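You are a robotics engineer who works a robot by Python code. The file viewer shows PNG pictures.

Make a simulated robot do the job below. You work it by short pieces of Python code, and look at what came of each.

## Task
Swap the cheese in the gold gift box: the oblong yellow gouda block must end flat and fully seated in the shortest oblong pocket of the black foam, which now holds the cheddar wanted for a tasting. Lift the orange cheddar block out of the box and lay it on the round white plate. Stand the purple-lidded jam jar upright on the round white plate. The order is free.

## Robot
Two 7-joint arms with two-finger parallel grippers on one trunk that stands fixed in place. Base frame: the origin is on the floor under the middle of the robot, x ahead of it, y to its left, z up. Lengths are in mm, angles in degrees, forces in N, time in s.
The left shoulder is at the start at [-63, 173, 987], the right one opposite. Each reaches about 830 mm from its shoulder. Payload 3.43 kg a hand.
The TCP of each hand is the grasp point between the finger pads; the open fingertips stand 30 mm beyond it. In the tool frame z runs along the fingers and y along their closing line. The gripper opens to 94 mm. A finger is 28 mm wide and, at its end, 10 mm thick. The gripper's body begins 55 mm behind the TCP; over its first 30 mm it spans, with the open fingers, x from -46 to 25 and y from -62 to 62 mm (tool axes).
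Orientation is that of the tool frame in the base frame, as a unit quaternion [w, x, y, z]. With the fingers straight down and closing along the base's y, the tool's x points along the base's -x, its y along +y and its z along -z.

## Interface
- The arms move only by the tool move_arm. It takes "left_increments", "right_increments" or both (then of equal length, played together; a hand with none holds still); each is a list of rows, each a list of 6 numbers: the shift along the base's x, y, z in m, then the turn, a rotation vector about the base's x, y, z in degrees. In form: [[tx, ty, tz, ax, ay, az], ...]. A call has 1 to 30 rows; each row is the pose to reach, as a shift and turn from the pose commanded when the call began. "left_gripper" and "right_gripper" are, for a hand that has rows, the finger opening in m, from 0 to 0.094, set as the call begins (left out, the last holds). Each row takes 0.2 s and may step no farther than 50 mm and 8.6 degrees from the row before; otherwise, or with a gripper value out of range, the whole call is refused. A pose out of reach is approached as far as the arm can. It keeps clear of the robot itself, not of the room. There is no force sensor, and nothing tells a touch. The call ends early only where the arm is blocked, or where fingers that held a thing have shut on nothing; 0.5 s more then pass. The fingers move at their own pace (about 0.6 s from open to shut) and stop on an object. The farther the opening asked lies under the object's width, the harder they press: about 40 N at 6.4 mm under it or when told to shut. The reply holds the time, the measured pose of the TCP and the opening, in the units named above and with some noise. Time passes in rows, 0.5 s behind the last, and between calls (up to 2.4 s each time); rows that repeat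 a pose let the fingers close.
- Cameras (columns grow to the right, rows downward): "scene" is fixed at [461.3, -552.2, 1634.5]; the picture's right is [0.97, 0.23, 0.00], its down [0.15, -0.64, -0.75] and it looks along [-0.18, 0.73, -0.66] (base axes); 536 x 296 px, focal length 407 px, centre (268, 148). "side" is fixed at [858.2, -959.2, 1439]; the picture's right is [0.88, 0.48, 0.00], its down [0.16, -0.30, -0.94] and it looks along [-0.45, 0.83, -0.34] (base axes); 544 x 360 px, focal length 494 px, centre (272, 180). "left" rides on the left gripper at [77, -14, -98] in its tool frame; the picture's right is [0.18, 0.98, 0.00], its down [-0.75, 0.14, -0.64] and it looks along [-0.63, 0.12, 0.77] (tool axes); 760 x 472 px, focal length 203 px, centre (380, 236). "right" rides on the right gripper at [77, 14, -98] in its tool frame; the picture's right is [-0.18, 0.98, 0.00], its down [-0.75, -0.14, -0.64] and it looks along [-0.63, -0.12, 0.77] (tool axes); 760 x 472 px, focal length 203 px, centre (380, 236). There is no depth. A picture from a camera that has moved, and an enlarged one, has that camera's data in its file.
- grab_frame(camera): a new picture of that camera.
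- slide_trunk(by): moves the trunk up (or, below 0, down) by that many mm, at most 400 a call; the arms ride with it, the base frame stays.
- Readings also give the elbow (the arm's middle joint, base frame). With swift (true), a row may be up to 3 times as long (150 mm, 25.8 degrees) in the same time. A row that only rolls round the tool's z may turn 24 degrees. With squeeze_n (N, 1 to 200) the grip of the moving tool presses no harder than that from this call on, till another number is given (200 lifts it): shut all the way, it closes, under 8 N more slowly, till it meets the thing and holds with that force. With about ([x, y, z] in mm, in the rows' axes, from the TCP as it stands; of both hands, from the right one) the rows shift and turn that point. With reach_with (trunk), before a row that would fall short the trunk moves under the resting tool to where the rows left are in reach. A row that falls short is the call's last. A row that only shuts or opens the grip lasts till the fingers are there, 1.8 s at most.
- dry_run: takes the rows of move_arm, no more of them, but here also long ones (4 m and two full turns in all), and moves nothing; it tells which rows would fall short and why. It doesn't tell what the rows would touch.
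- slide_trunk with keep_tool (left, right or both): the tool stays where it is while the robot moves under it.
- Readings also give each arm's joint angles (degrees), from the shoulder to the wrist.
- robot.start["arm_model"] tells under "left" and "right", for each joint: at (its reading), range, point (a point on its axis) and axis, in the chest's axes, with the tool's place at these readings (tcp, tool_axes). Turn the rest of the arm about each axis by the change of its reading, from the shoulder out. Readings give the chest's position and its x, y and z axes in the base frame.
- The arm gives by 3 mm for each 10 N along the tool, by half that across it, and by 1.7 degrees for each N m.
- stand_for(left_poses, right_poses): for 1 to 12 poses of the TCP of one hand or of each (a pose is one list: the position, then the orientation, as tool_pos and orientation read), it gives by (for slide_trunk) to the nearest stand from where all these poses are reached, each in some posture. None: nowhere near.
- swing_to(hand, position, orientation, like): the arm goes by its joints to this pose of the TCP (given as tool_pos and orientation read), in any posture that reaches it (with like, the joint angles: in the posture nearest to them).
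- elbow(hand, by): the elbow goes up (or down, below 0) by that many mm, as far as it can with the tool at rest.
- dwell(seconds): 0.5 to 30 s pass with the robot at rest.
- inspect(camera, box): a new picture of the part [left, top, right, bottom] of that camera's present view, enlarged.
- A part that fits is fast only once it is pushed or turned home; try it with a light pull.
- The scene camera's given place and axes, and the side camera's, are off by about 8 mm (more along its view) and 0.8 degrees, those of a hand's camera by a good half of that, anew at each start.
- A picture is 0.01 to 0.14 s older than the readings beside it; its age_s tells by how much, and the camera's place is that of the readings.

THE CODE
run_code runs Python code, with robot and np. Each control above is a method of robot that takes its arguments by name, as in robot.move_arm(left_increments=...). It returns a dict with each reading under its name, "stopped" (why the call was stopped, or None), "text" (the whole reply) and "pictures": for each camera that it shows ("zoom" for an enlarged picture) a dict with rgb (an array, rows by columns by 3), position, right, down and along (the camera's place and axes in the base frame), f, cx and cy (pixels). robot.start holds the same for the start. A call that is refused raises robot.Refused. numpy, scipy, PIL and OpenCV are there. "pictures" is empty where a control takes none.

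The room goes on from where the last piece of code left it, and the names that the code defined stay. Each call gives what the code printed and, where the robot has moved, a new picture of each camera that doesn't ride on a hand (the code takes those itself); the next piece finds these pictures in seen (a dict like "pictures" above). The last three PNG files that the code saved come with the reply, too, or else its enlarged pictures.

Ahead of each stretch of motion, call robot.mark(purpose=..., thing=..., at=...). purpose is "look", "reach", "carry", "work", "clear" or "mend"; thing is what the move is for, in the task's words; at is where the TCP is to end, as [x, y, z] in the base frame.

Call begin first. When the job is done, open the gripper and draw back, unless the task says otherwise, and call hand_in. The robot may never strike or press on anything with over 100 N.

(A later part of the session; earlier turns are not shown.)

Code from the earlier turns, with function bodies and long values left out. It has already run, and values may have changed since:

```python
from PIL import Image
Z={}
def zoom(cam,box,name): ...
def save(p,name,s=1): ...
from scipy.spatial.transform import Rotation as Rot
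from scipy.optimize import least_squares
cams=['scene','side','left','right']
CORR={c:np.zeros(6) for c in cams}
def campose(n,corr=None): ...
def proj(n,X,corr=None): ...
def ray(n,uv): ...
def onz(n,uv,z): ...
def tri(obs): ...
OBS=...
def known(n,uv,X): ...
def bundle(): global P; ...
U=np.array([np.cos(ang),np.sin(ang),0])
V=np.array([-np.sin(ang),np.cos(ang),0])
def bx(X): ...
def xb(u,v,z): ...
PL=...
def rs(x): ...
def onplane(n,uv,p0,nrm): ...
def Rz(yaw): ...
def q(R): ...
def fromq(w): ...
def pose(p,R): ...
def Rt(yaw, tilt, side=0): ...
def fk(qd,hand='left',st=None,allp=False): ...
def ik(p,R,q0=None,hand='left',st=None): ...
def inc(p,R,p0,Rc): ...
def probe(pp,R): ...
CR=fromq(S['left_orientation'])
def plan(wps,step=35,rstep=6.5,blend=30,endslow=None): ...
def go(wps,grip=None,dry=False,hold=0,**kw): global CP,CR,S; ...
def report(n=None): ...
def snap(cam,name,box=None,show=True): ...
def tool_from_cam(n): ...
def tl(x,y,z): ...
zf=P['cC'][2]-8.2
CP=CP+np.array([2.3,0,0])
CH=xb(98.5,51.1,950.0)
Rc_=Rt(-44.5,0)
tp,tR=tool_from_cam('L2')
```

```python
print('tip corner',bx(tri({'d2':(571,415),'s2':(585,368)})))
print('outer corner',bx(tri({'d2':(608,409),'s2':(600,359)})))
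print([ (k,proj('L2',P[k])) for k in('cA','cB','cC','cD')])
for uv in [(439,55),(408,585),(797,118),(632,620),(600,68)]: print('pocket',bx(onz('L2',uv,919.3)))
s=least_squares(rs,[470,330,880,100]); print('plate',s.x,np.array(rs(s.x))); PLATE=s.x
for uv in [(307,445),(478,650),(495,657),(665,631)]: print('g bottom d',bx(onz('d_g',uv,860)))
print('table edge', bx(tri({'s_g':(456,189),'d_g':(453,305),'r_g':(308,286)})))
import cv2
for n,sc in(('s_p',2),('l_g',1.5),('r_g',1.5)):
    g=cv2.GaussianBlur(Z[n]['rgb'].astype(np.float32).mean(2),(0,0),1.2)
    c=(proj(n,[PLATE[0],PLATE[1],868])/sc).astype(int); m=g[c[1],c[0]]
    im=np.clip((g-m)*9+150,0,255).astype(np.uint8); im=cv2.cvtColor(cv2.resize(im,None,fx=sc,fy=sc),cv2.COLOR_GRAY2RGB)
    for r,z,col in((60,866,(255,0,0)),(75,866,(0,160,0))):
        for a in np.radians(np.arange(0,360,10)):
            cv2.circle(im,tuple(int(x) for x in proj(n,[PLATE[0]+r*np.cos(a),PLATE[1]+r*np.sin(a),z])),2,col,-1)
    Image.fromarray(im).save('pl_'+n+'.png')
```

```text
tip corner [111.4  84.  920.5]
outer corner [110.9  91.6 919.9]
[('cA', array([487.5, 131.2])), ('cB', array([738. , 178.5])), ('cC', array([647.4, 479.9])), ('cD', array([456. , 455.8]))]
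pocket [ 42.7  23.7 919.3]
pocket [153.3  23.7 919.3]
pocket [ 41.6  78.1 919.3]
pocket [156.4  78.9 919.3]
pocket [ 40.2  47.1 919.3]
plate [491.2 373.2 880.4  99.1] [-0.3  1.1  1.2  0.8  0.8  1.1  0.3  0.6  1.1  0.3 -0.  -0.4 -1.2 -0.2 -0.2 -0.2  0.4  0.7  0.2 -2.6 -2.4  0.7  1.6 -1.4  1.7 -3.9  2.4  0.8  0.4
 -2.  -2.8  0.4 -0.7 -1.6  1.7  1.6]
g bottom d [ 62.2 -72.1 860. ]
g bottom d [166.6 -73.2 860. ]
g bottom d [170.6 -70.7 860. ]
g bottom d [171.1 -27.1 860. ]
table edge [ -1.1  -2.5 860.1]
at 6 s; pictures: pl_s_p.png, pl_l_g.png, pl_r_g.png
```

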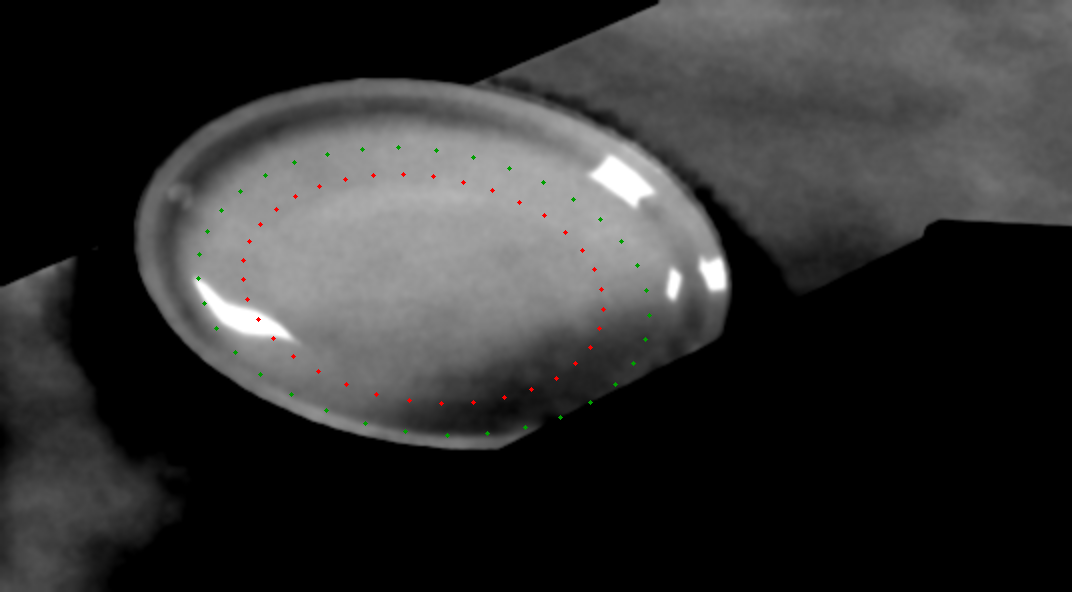

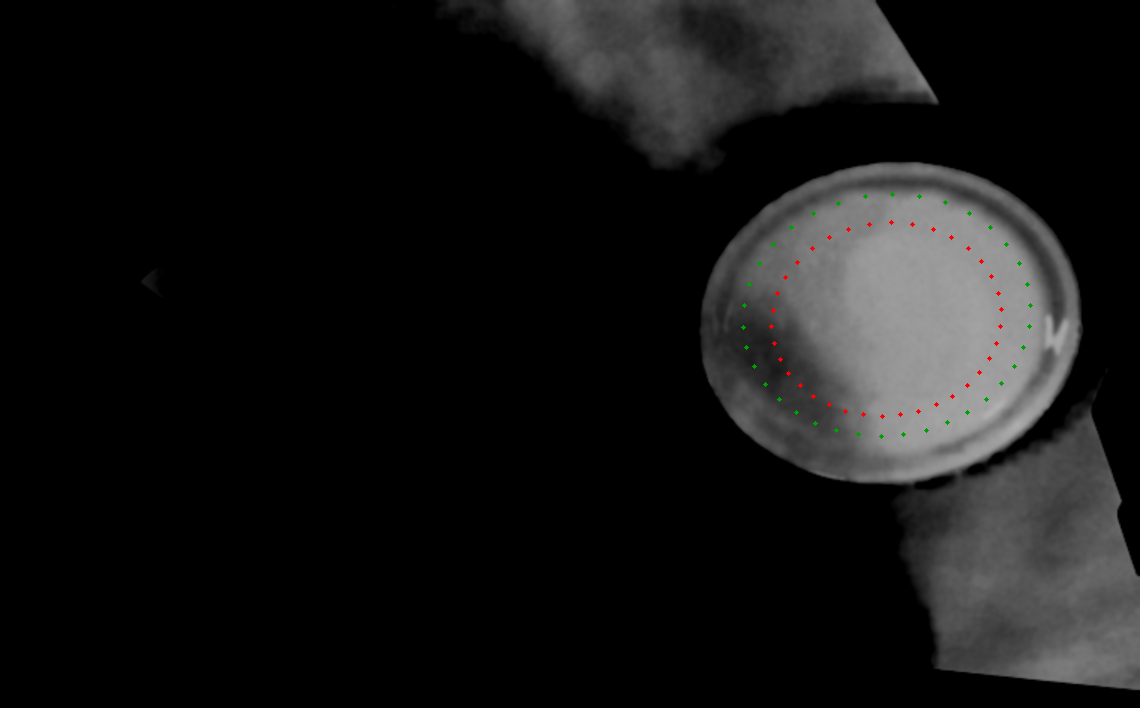

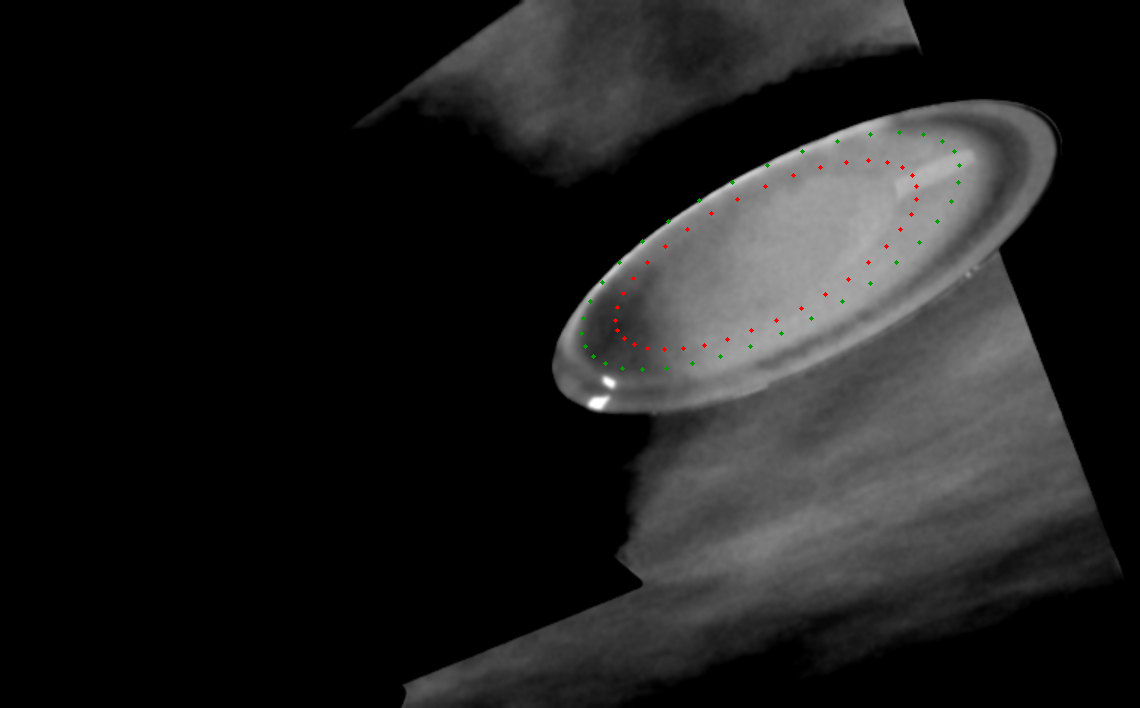

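```python
CP=xb(97.7,52.8,950.1)
CH=xb(98.5,51.1,949.8)
robot.mark(purpose='reach',thing='orange cheddar block',at=CH.tolist())
go([(CH,Rc_,10)],grip=0,squeeze_n=22,hold=1)
snap('left','L3',[270,100,490,290]); tp,tR=tool_from_cam('L3'); print(bx(tp))
```

```text
rows 3 stopped None t 7.4 pos [579.8 115.7 949.4] box [ 97.5  53.2 949.4] err [ 0.8  2.2 -0.4] rot err [ 0.  0. -0.] gap 50.3 q [-6.0, 62.2, 12.1, 37.5, -31.5, 82.2, -28.6] chest [-50.3, -0.5, 1062.4]
[ 96.3  51.2 949.7]
at 7 s; pictures: scene, side, L3.png
```

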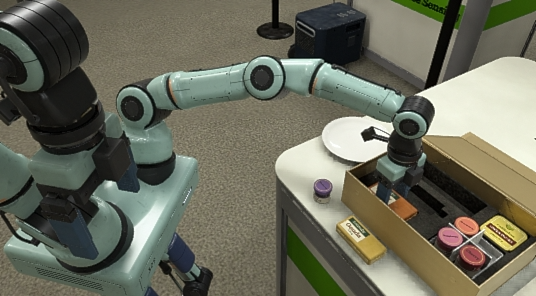

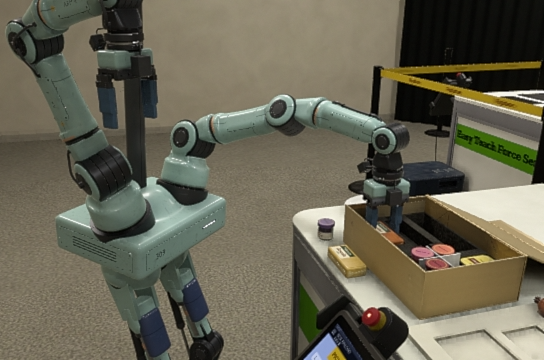

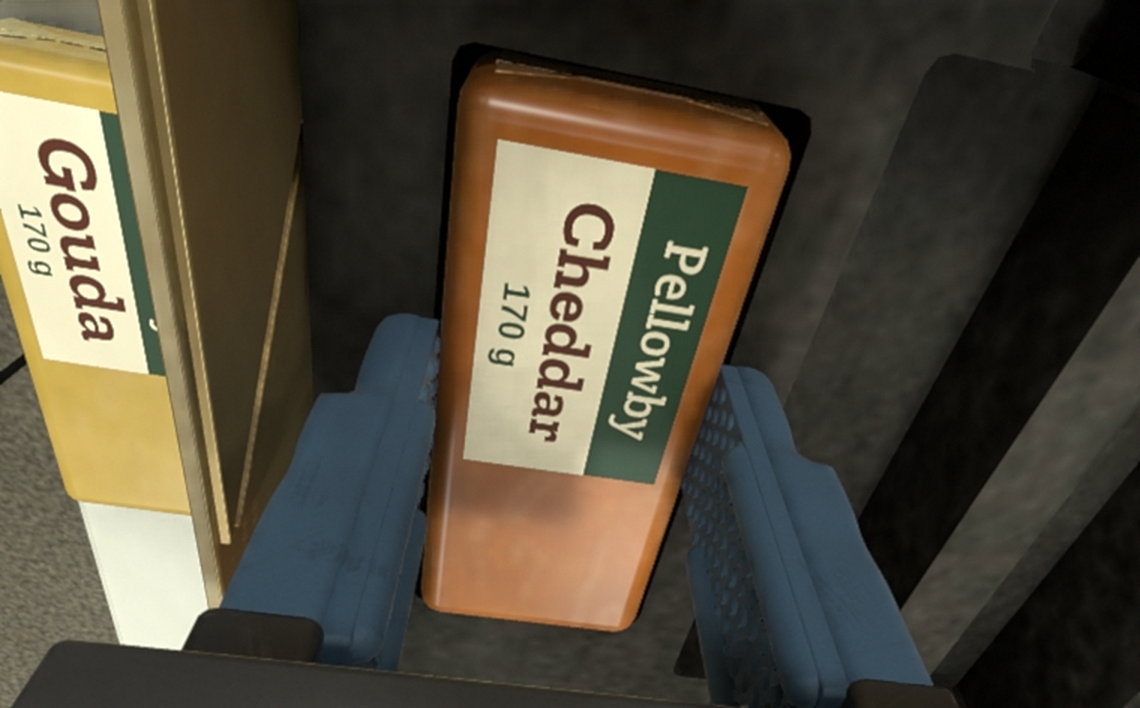

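```python
PC=np.array([PLATE[0],PLATE[1],0])
CPL=PC+17*V+[0,0,916]
robot.mark(purpose='carry',thing='orange cheddar block',at=CPL.tolist())
go([(xb(98.5,51.1,984),Rc_,12)])
snap('left','L4',[270,100,490,290]); tp,tR=tool_from_cam('L4'); print(bx(tp))
snap('side','d4',[350,200,440,260]); snap('scene','s4',[345,155,455,225]);
```

```text
rows 5 stopped None t 8.9 pos [580.5 112.9 984.6] box [100.   51.7 984.6] err [ 1.5 -0.6  0.6] rot err [ 0.  0. -0.] gap 50.3 q [-7.8, 62.3, 12.1, 31.1, -31.1, 88.2, -30.3] chest [-50.2, -0.6, 1062.3]
[ 97.1  50.3 984.4]
at 9 s; pictures: scene, side, L4.png, d4.png, s4.png
```

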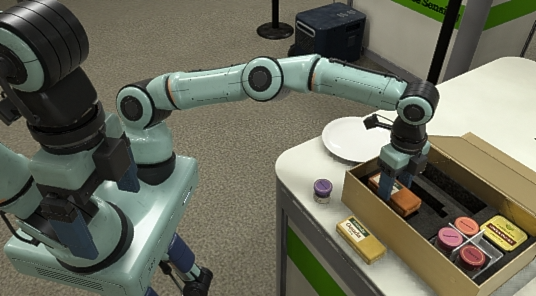

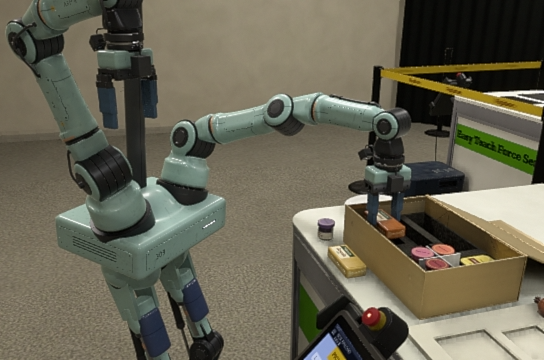

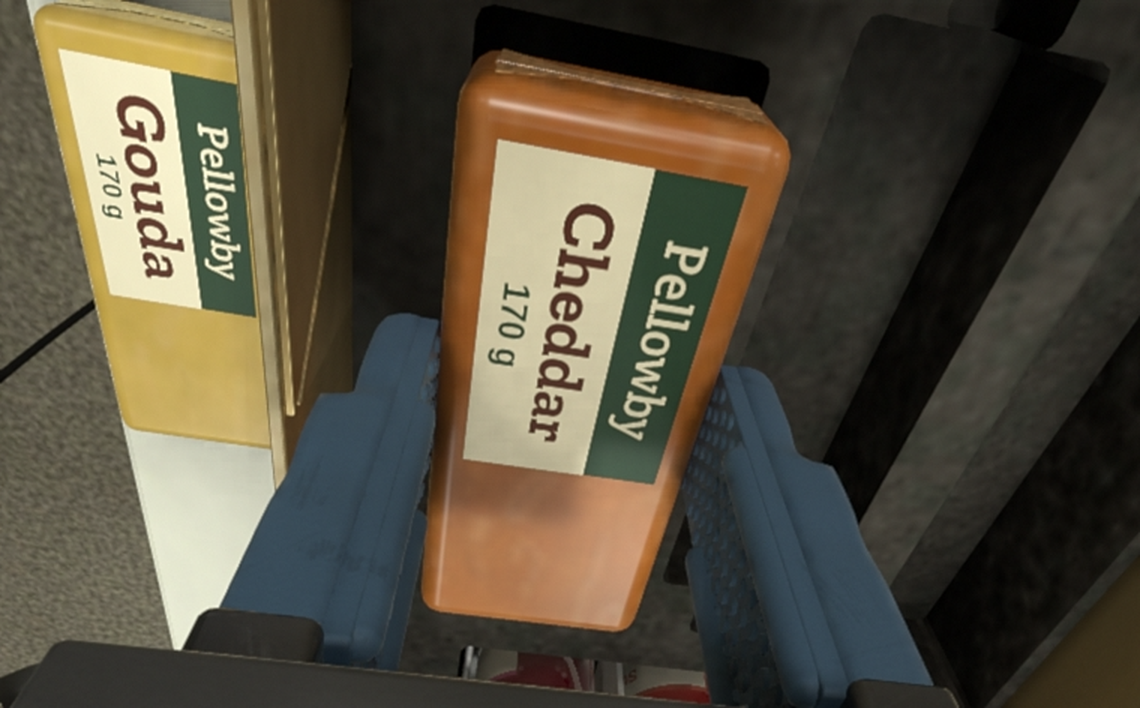

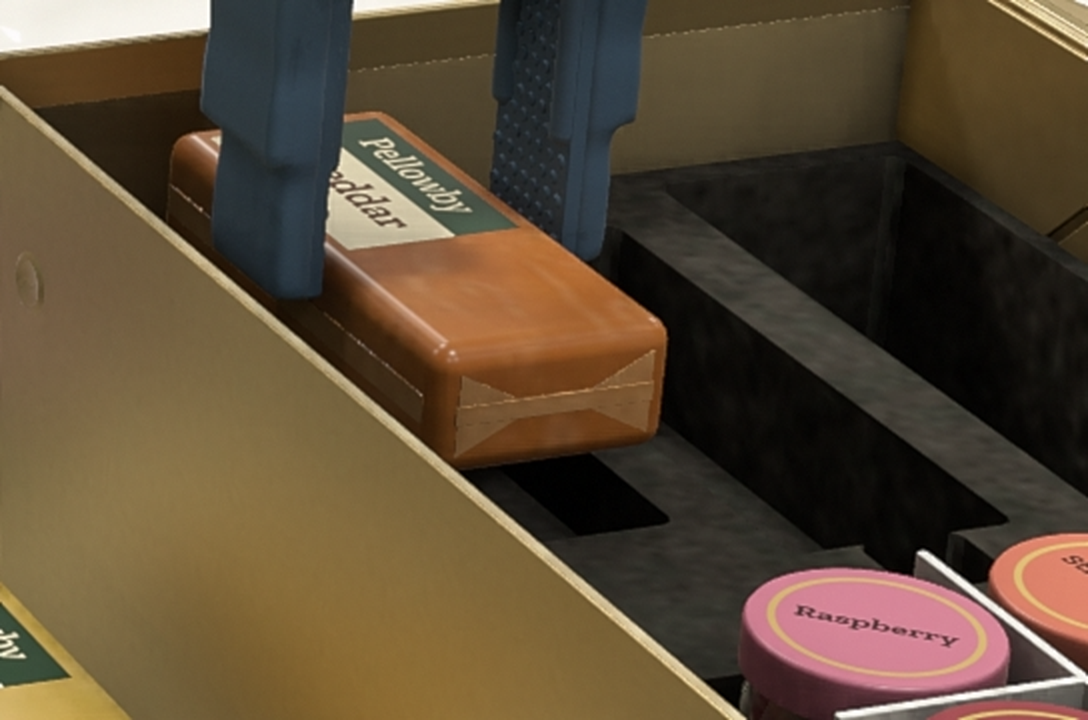

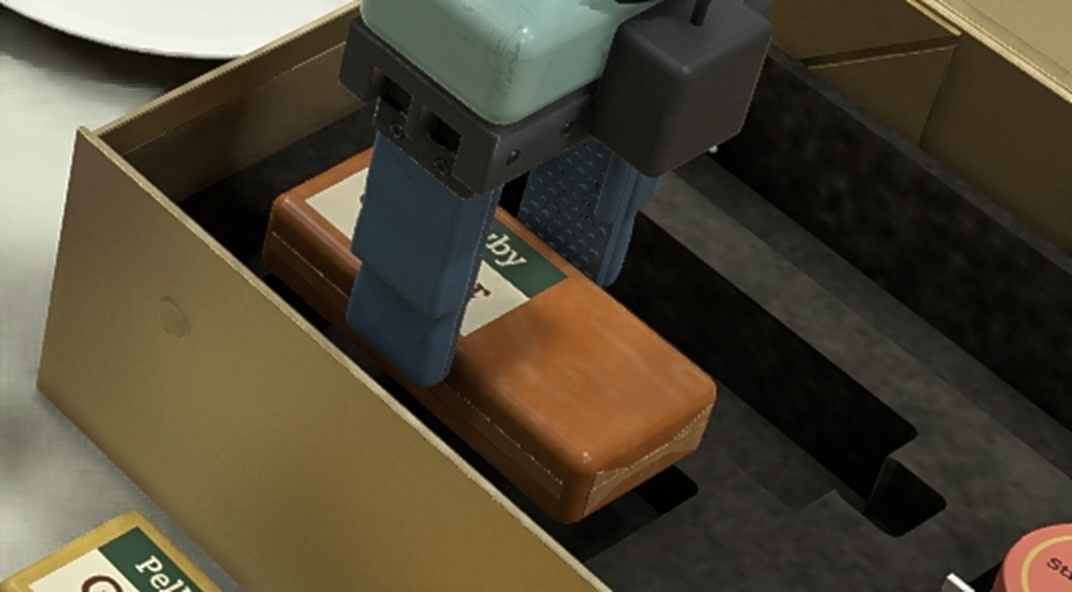

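```python
print(bx(CPL)); b=bx(CPL)
go([(xb(80,53,1026),Rc_,22),(xb(55,64,1038),Rc_,25),(xb(-85,155,1036),Rc_,36),(xb(b[0]+8,b[1]-5,995),Rc_,32),(xb(b[0],b[1],928),Rc_,25)])
snap('left','L5'); tp,tR=tool_from_cam('L5'); print(bx(tp))
snap('scene','s5',[310,108,430,178]); snap('right','r5',[600,150,760,270]);
```

```text
[-145.9  192.2  916. ]
rows 15 stopped None t 12.4 pos [503.2 386.7 927.3] box [-146.8  193.2  927.3] err [ 0.1  1.4 -0.7] rot err [ 0.  0. -0.] gap 50.3 q [22.4, 43.0, 9.7, 61.4, -26.7, 68.4, -52.6] chest [-50.2, -0.6, 1062.3]
[-147.5  191.4  927.2]
at 12 s; pictures: scene, side, L5.png, s5.png, r5.png
```

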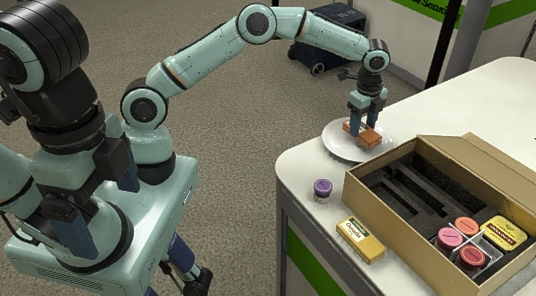

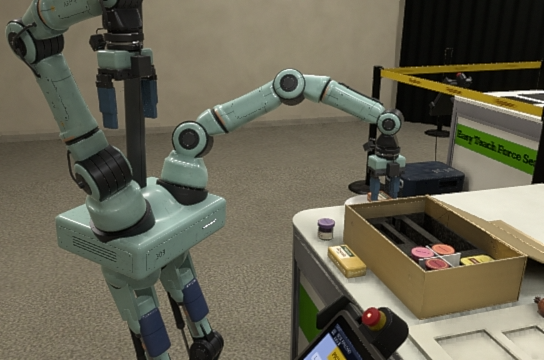

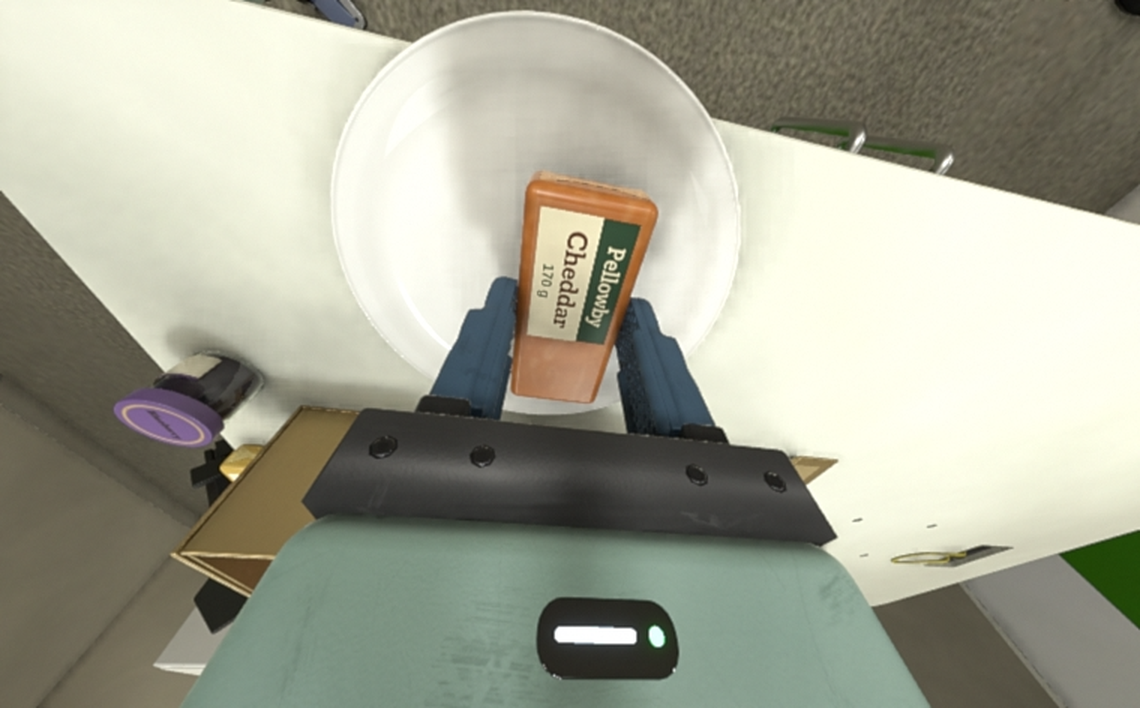

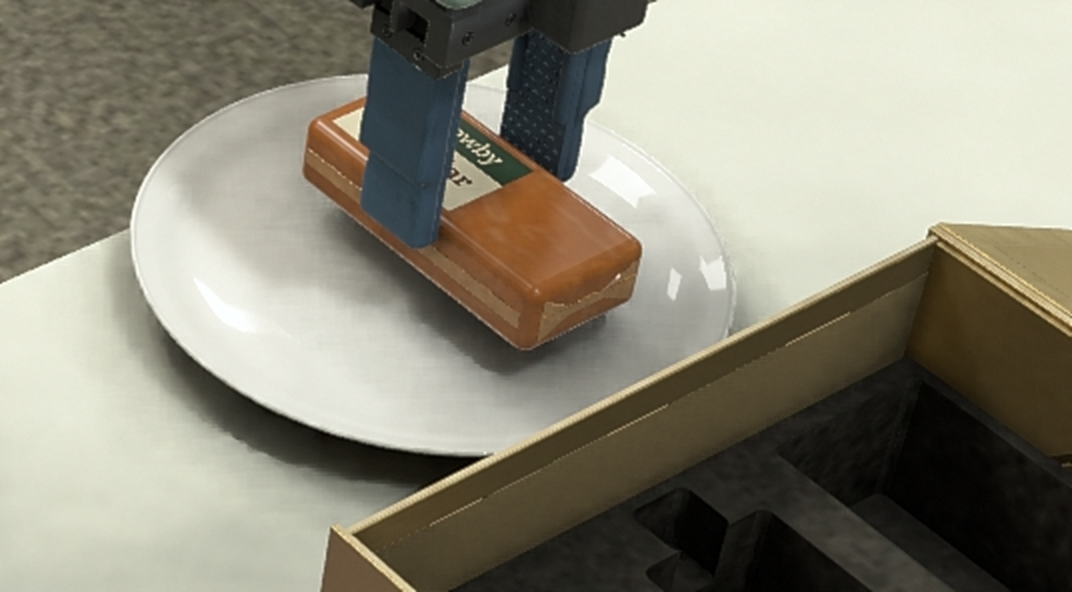

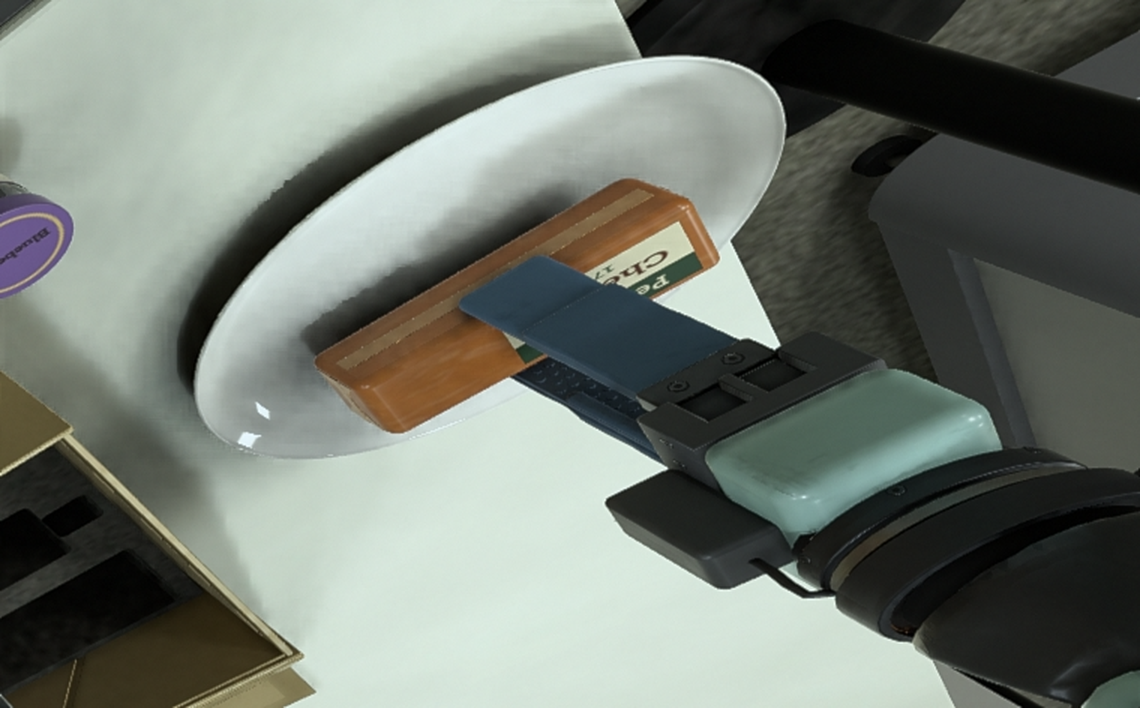

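```python
PL['L5']=[(332,200),(358,102),(430,33),(525,11),(620,33),(700,102),(741,215),(720,310),(375,328),(345,272),(545,415)]
s=least_squares(rs,[470,330,880,100]); print('plate',s.x,bx(s.x[:3]),np.array(rs(s.x))[-11:]); PLATE=s.x
print(proj('L5',P['jar']))
b=bx(PLATE[:3])
go([(xb(b[0]+0.5,b[1]+17,914.5),Rc_,5)])
def meas(n=6):
    a=[]
    for i in range(n): snap('left','tmp',show=False); a.append(tool_from_cam('tmp')[0])
    a=np.array(a); print('mean',bx(a.mean(0)),'sd',a.std(0),'err',a.mean(0)-CP); return a.mean(0)
meas()
snap('left','L6',[270,100,490,290]);snap('scene','s6',[330,112,400,162]); snap('right','r6',[600,150,760,270]);
```

```text
plate [491.6 374.2 879.7  99.2] [-146.4  176.2  879.7] [-1.7 -0.6  0.1  0.3  0.7  0.5  0.3 -0.9 -1.7 -2.1 -0.2]
[161.  426.5]
rows 5 stopped None t 13.8 pos [504.4 385.7 915.5] box [-145.3  193.4  915.5] err [ 0.6 -0.3  1. ] rot err [ 0.  0. -0.] gap 50.3 q [22.6, 44.2, 9.5, 61.4, -26.8, 67.1, -52.5] chest [-50.2, -0.5, 1062.3]
mean [-146.5  193.4  916.1] sd [0. 0. 0.] err [-0.3  0.6  1.6]
at 14 s; pictures: scene, side, L6.png, s6.png, r6.png
```

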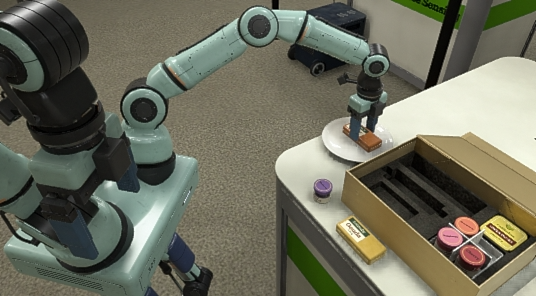

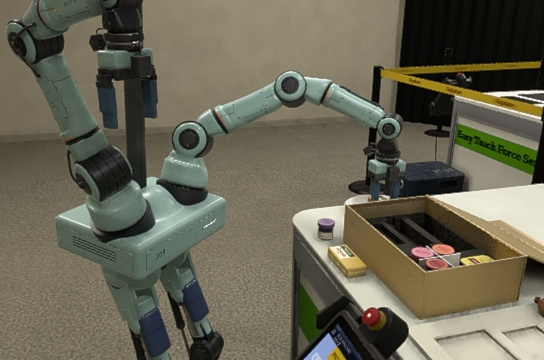

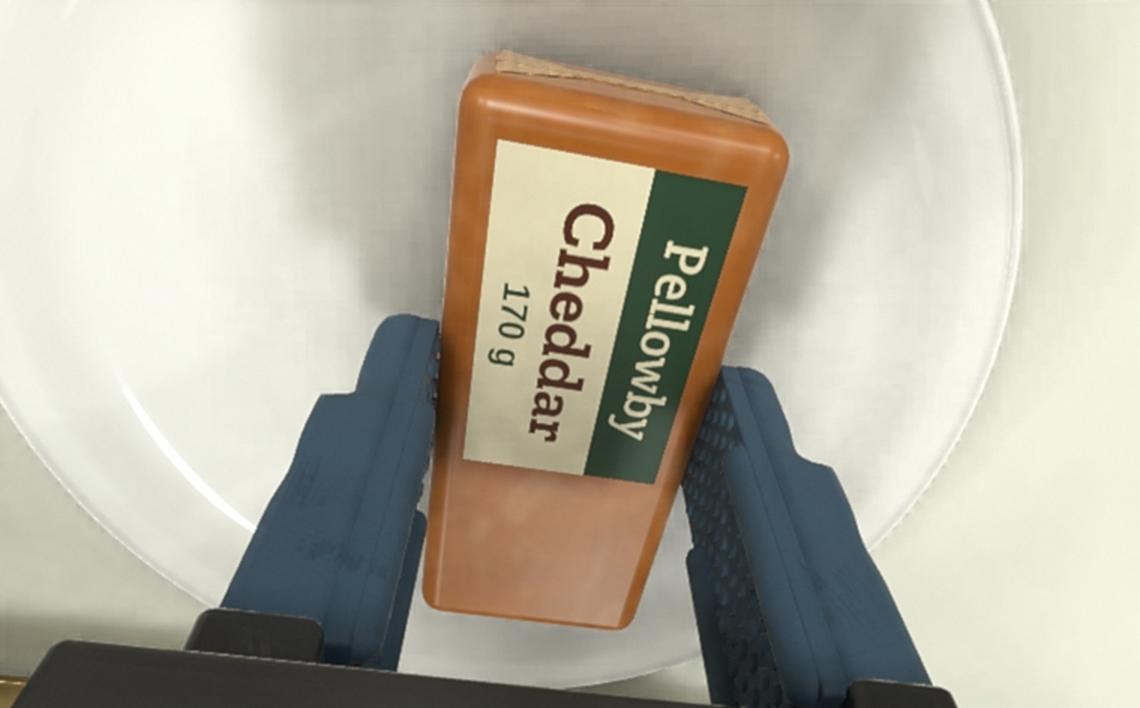

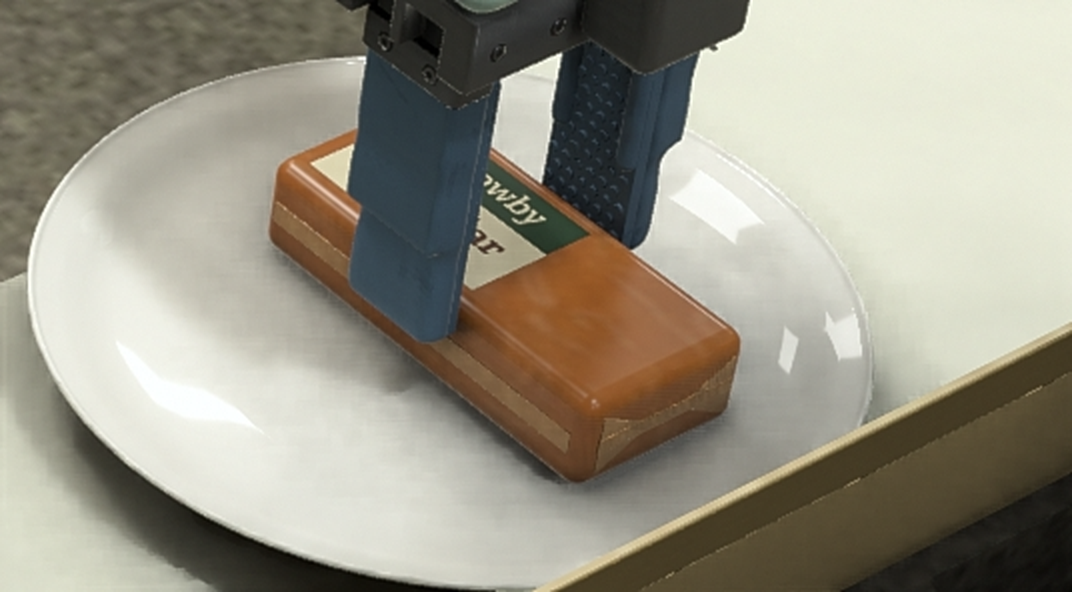

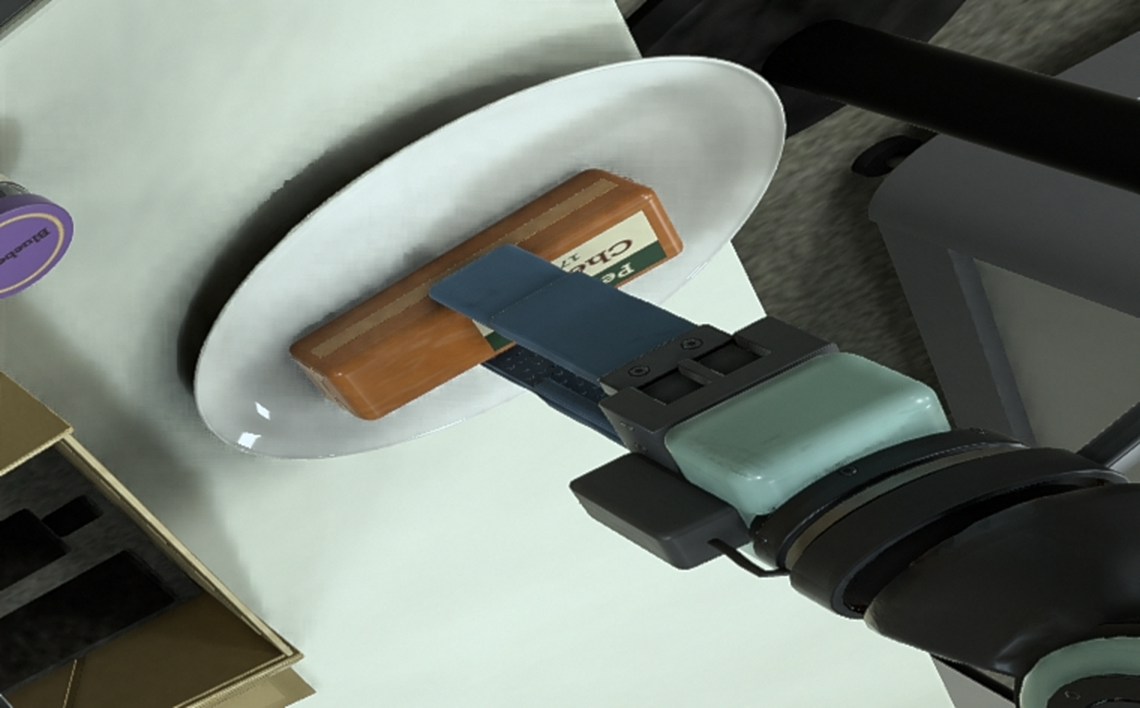

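```python
print('rail',bx(tri({'s2':(463,291),'d2':(274,80)})), bx(onplane('d2',(711,28),xb(97.5+24,0,0),U)))
GO=xb(117.0,-50.2,909.5); Rg=Rt(-45.0,0)
b=bx(CP)
robot.mark(purpose='clear',thing='orange cheddar block',at=xb(b[0],b[1],950).tolist())
S=robot.move_arm(left_increments=[[0,0,0,0,0,0]],left_gripper=0.058); report()
robot.mark(purpose='reach',thing='yellow gouda block',at=GO.tolist())
go([(xb(b[0],b[1],950),Rc_,22),(xb(-75,110,1022),Rc_,40),(xb(85,-45,1024),Rg,42),(xb(114,-55,1003),Rg,28),(xb(117,-54,970),Rg,20)])
meas(1)
snap('left','L7',[270,70,490,260]);snap('scene','s7',[320,170,410,270]); snap('side','d7',[305,195,400,285]);
```

```text
rail [ 122.2    5.7 1005.8] [ 121.5   99.7 1005.5]
rows None stopped None t 14.4 pos [504.5 385.8 915.6] box [-145.3  193.5  915.6] err [ 0.7 -0.2  1.1] rot err [ 0.  0. -0.] gap 57.5 q [22.6, 44.3, 9.5, 61.3, -26.8, 67.1, -52.6] chest [-50.3, -0.6, 1062.4]
rows 15 stopped None t 17.9 pos [517.9  23.9 968.3] box [117.5 -55.7 968.3] err [-0.8 -1.6 -1.7] rot err [0.1 0.1 0.1] gap 57.5 q [-13.5, 52.2, 12.6, 61.6, -31.5, 73.7, -13.0] chest [-48.2, 0.1, 1062.8]
mean [115.5 -55.9 967. ] sd [0. 0. 0.] err [-2.4 -0.3 -3. ]
at 18 s; pictures: scene, side, L7.png, s7.png, d7.png
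```

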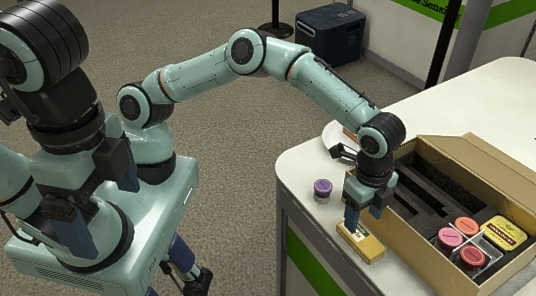

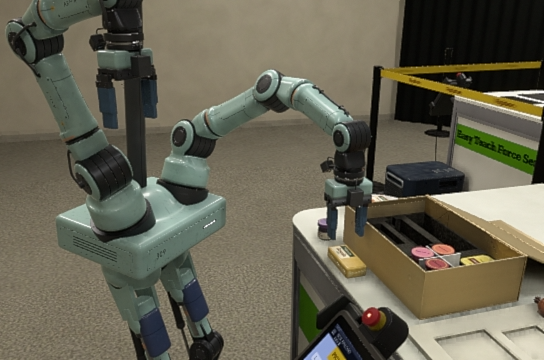

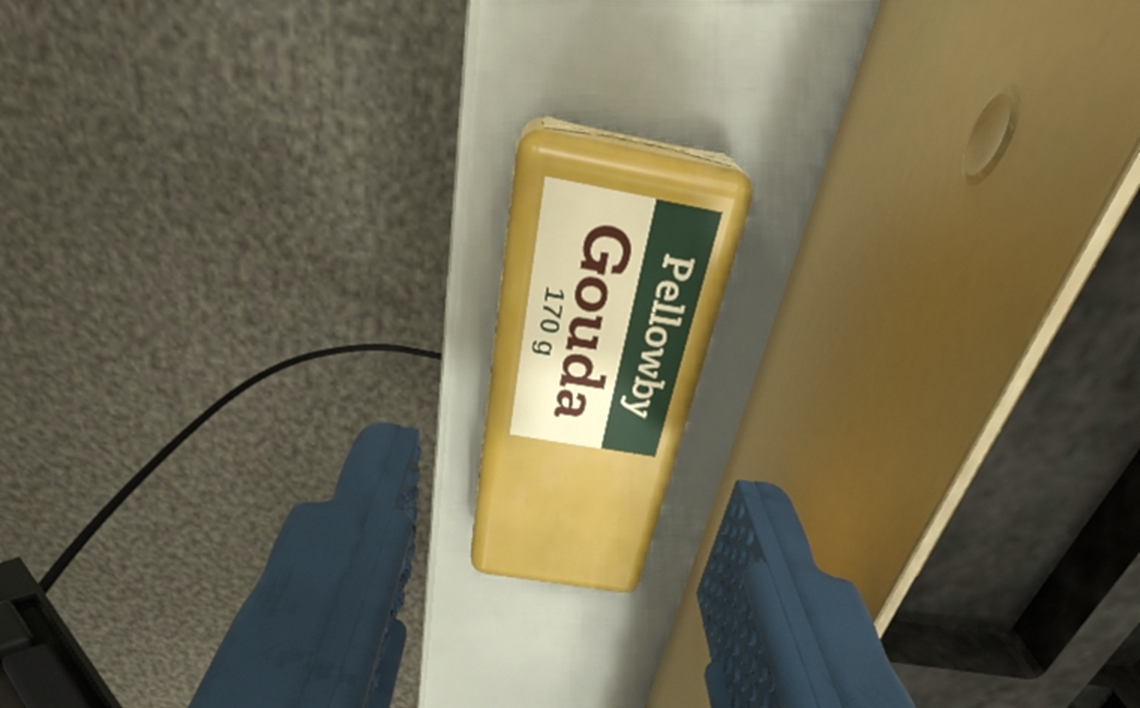

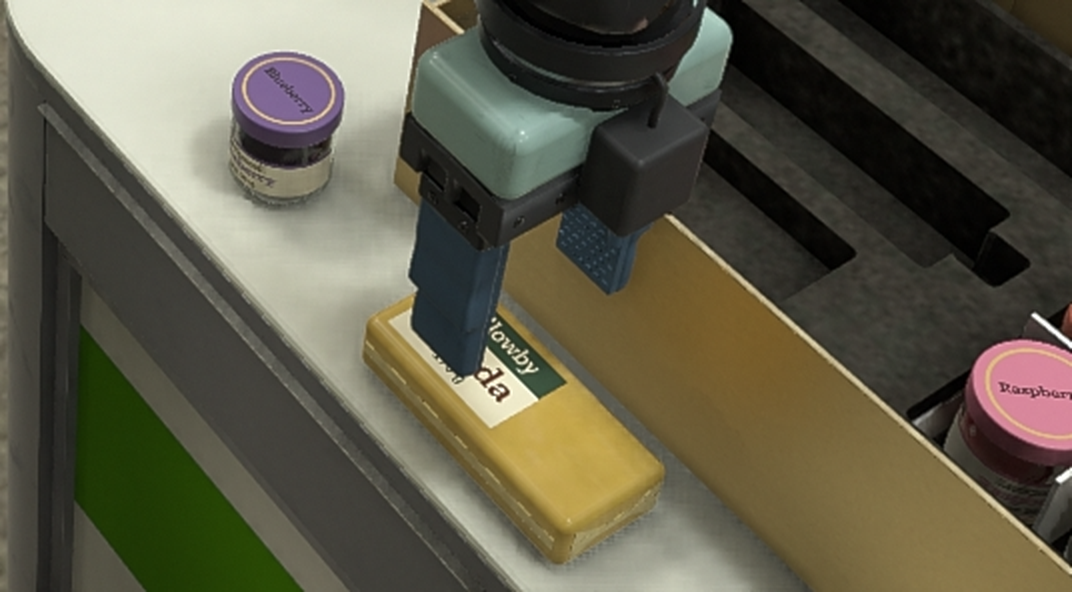

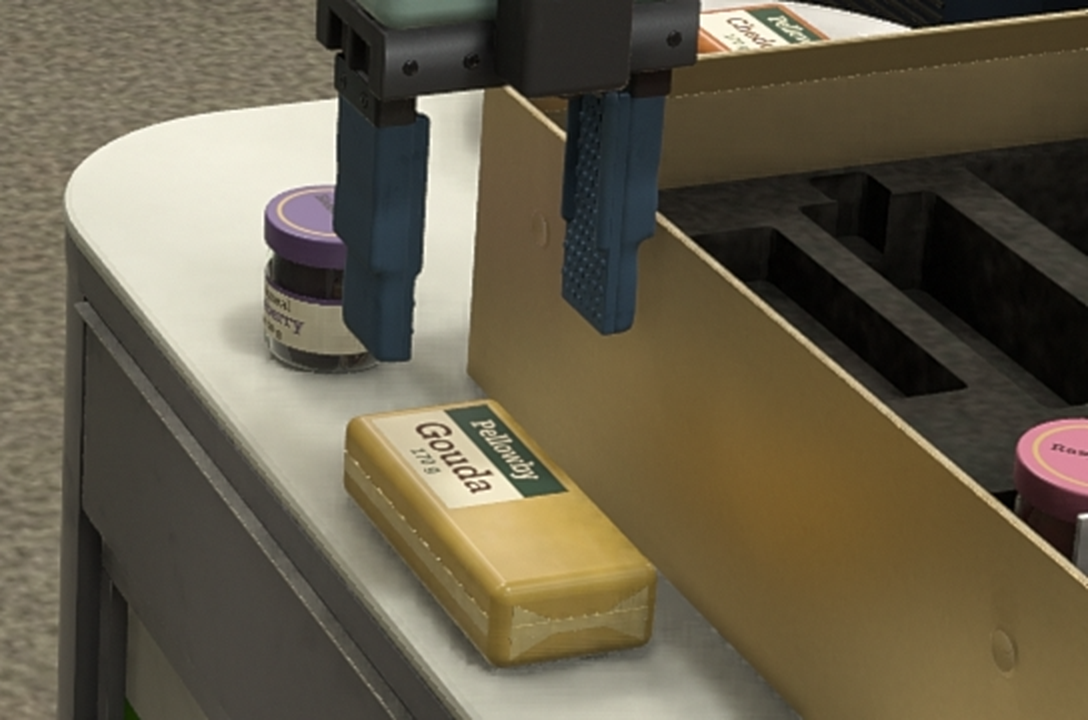

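```python
def locate(n,pts):
    # true TCP from known world points in a hand-camera picture (orientation as read)
    r=least_squares(lambda d:np.concatenate([proj(n,np.array(X)-d)-uv for X,uv in pts]),np.zeros(3))
    t=tool_from_cam(n)[0]+r.x; print(n,'tcp',bx(t),'res',r.fun); return t,r.x
t7,d7=locate('L7',[(P['gA'],(545,177)),(P['gB'],(722,212)),(P['gC'],(656,458)),(P['gD'],(510,434)),(P['mag'],(991,134))])
locate('L2',[(P['cA'],(488,137)),(P['cB'],(737,184)),(P['cC'],(647,483)),(P['cD'],(456,458))])
locate('L3',[(P['cA'],(498,139)),(P['cB'],(747,187)),(P['cC'],(655,485)),(P['cD'],(463,459))])
a=tri({'s7':(611,294),'d7':(604,335)}); print('inner tip',bx(a),'-> tcp',bx(a)-[13.5,29.8,-30])
a=tri({'s7':(501,245),'d7':(381,101)}); print('rail',bx(a),'-> tcp',bx(a)-[24,-47.2,55.6])
for uv in [(1139,152),(1000,400),(875,625)]: print('rim',bx(onz('L7',uv,964-d7[2])+d7))
for uv in [(878,0),(770,350),(650,700)]: print('wall foot',bx(onz('L7',uv,860-d7[2])+d7))
for uv in [(517,160),(472,560),(750,195),(639,580),(490,574),(620,591)]: print('gouda',bx(onz('L7',uv,883.5-d7[2])+d7))
```

```text
L7 tcp [116.2 -55.2 968.3] res [ 0.9  0.  -1.1  1.1 -1.7 -2.1 -0.1  0.2  1.2  0.2]
L2 tcp [ 97.   52.4 950.3] res [-0.2  0.  -0.1 -0.2 -0.1 -0.4  0.4  0.7]
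L3 tcp [ 97.1  51.  950. ] res [ 0.5 -0.   0.  -0.5 -1.2 -0.4  0.5  1.1]
inner tip [130.  -24.6 937.8] -> tcp [116.5 -54.4 967.8]
rail [ 139.6 -101.3 1023.1] -> tcp [115.6 -54.1 967.5]
rim [ 41.5  -1.7 964. ]
rim [ 71.6  -1.9 964. ]
rim [113.1  -2.  964. ]
wall foot [ 28.6  -3.8 860. ]
wall foot [102.8  -1.7 860. ]
wall foot [239.5  -2.5 860. ]
gouda [ 66.3 -74.1 883.5]
gouda [168.3 -74.7 883.5]
gouda [ 64.5 -24.6 883.5]
gouda [167.5 -25.2 883.5]
gouda [172.5 -69.  883.5]
gouda [172.4 -29.9 883.5]
at 18 s; pictures: none, as the robot has not moved
```

```python
CP=xb(116.2,-54.8,968.0)
GO=xb(116.6,-50.3,909.3)
robot.mark(purpose='reach',thing='yellow gouda block',at=GO.tolist())
go([(xb(116.6,-50.6,930),Rg,17),(GO,Rg,9)])
meas(1)
snap('left','L8',[270,100,490,290]);snap('scene','s8',[320,170,410,270]); snap('side','d8',[305,205,400,285]);
```

```text
rows 7 stopped None t 19.7 pos [522.7  27.3 916.7] box [118.6 -49.9 916.7] err [ 1.7 -1.1  7.4] rot err [ 0.2 -0.8  0.2] gap 57.3 q [-11.9, 55.6, 11.2, 64.4, -32.8, 66.6, -12.2] chest [-48.7, 0.2, 1063.5]
mean [116.  -50.3 916.7] sd [0. 0. 0.] err [-0.5  0.4  7.4]
at 20 s; pictures: scene, side, L8.png, s8.png, d8.png
```

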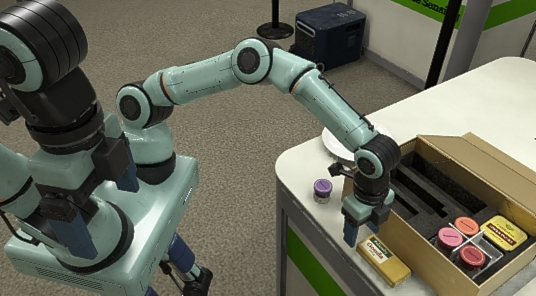

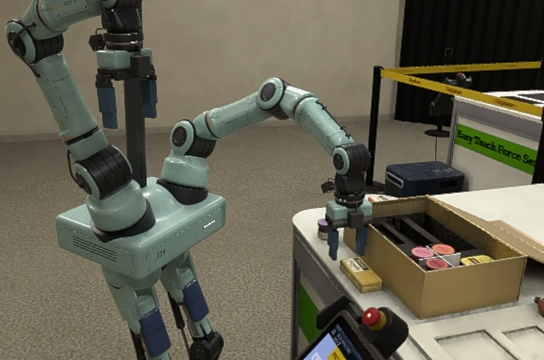

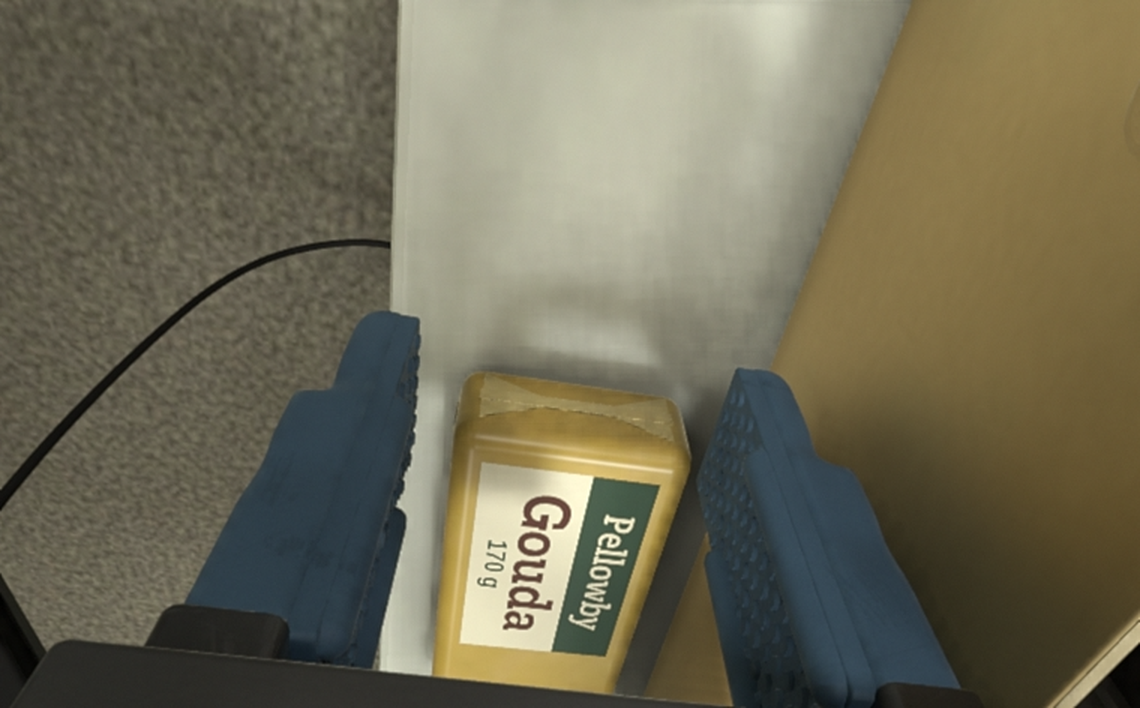

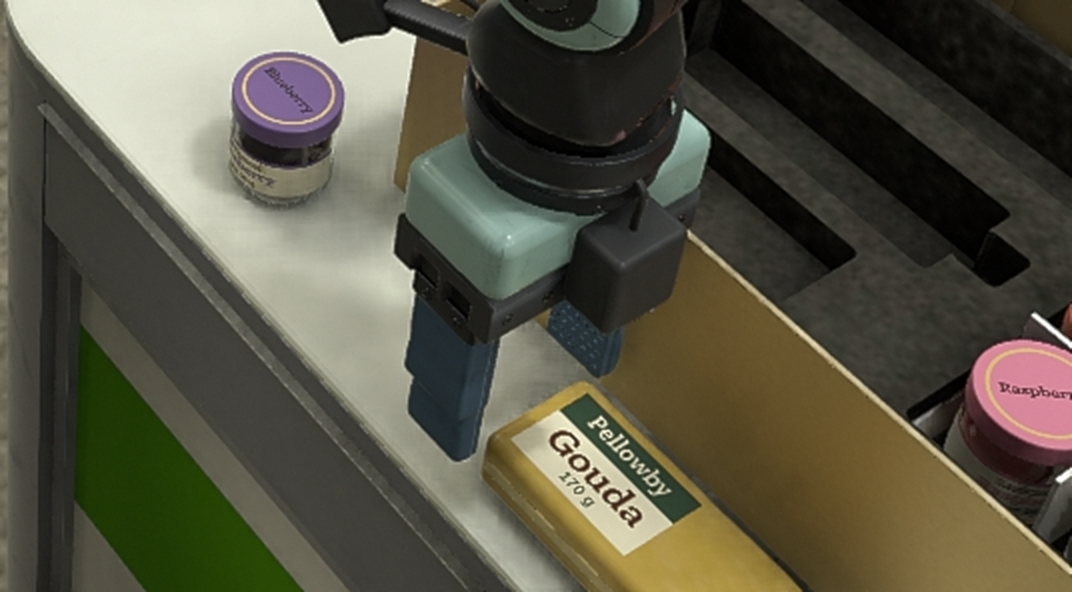

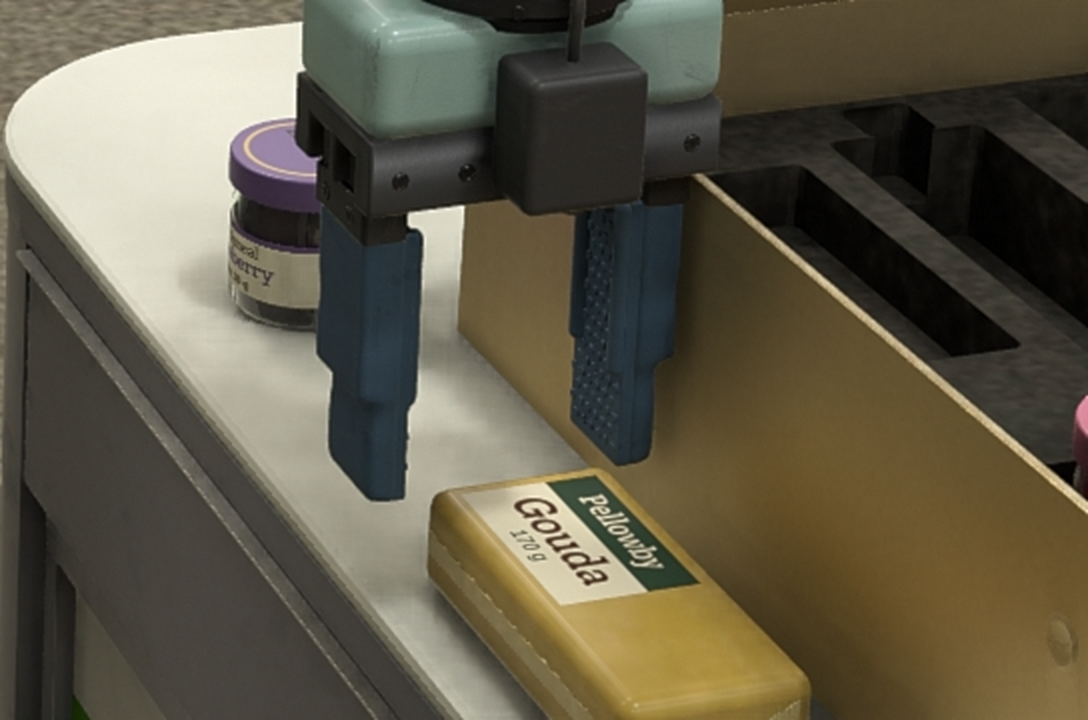

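```python
snap('left','L9');snap('right','r9',[480,190,620,290]); snap('side','d9',[350,212,385,242]);
print(bx(tool_from_cam('L9')[0]))
G2={'A':tri({'L8':(481,462),'s8':(510,438),'d8':(460,496)}),'B':tri({'L8':(660,486),'s8':(589,392),'d8':(596,475)}),'C':tri({'L8':(606,657),'s8':(702,506),'d8':(698,584)}),'D':tri({'L8':(459,644),'s8':(625,556),'d8':(561,605)})}
for k,v in G2.items(): print(k,bx(v))
a=tri({'s8':(599,377),'d8':(618,467)}); print('inner tip',bx(a),'-> tcp',bx(a)-[13.5,29.8,-30])
a=tri({'s8':(488,343),'d8':(369,218)}); print('rail',bx(a),'-> tcp',bx(a)-[24,-47.2,55.6])
```

```text
[116.  -50.3 916.7]
A [132.8 -65.3 885.8]
B [133.2 -27.2 886. ]
C [190.8 -27.7 885.8]
D [191.2 -65.3 886.2]
inner tip [130.  -19.1 885.7] -> tcp [116.5 -48.9 915.7]
rail [139.6 -97.  970.8] -> tcp [115.6 -49.8 915.2]
at 20 s; pictures: L9.png, r9.png, d9.png
```

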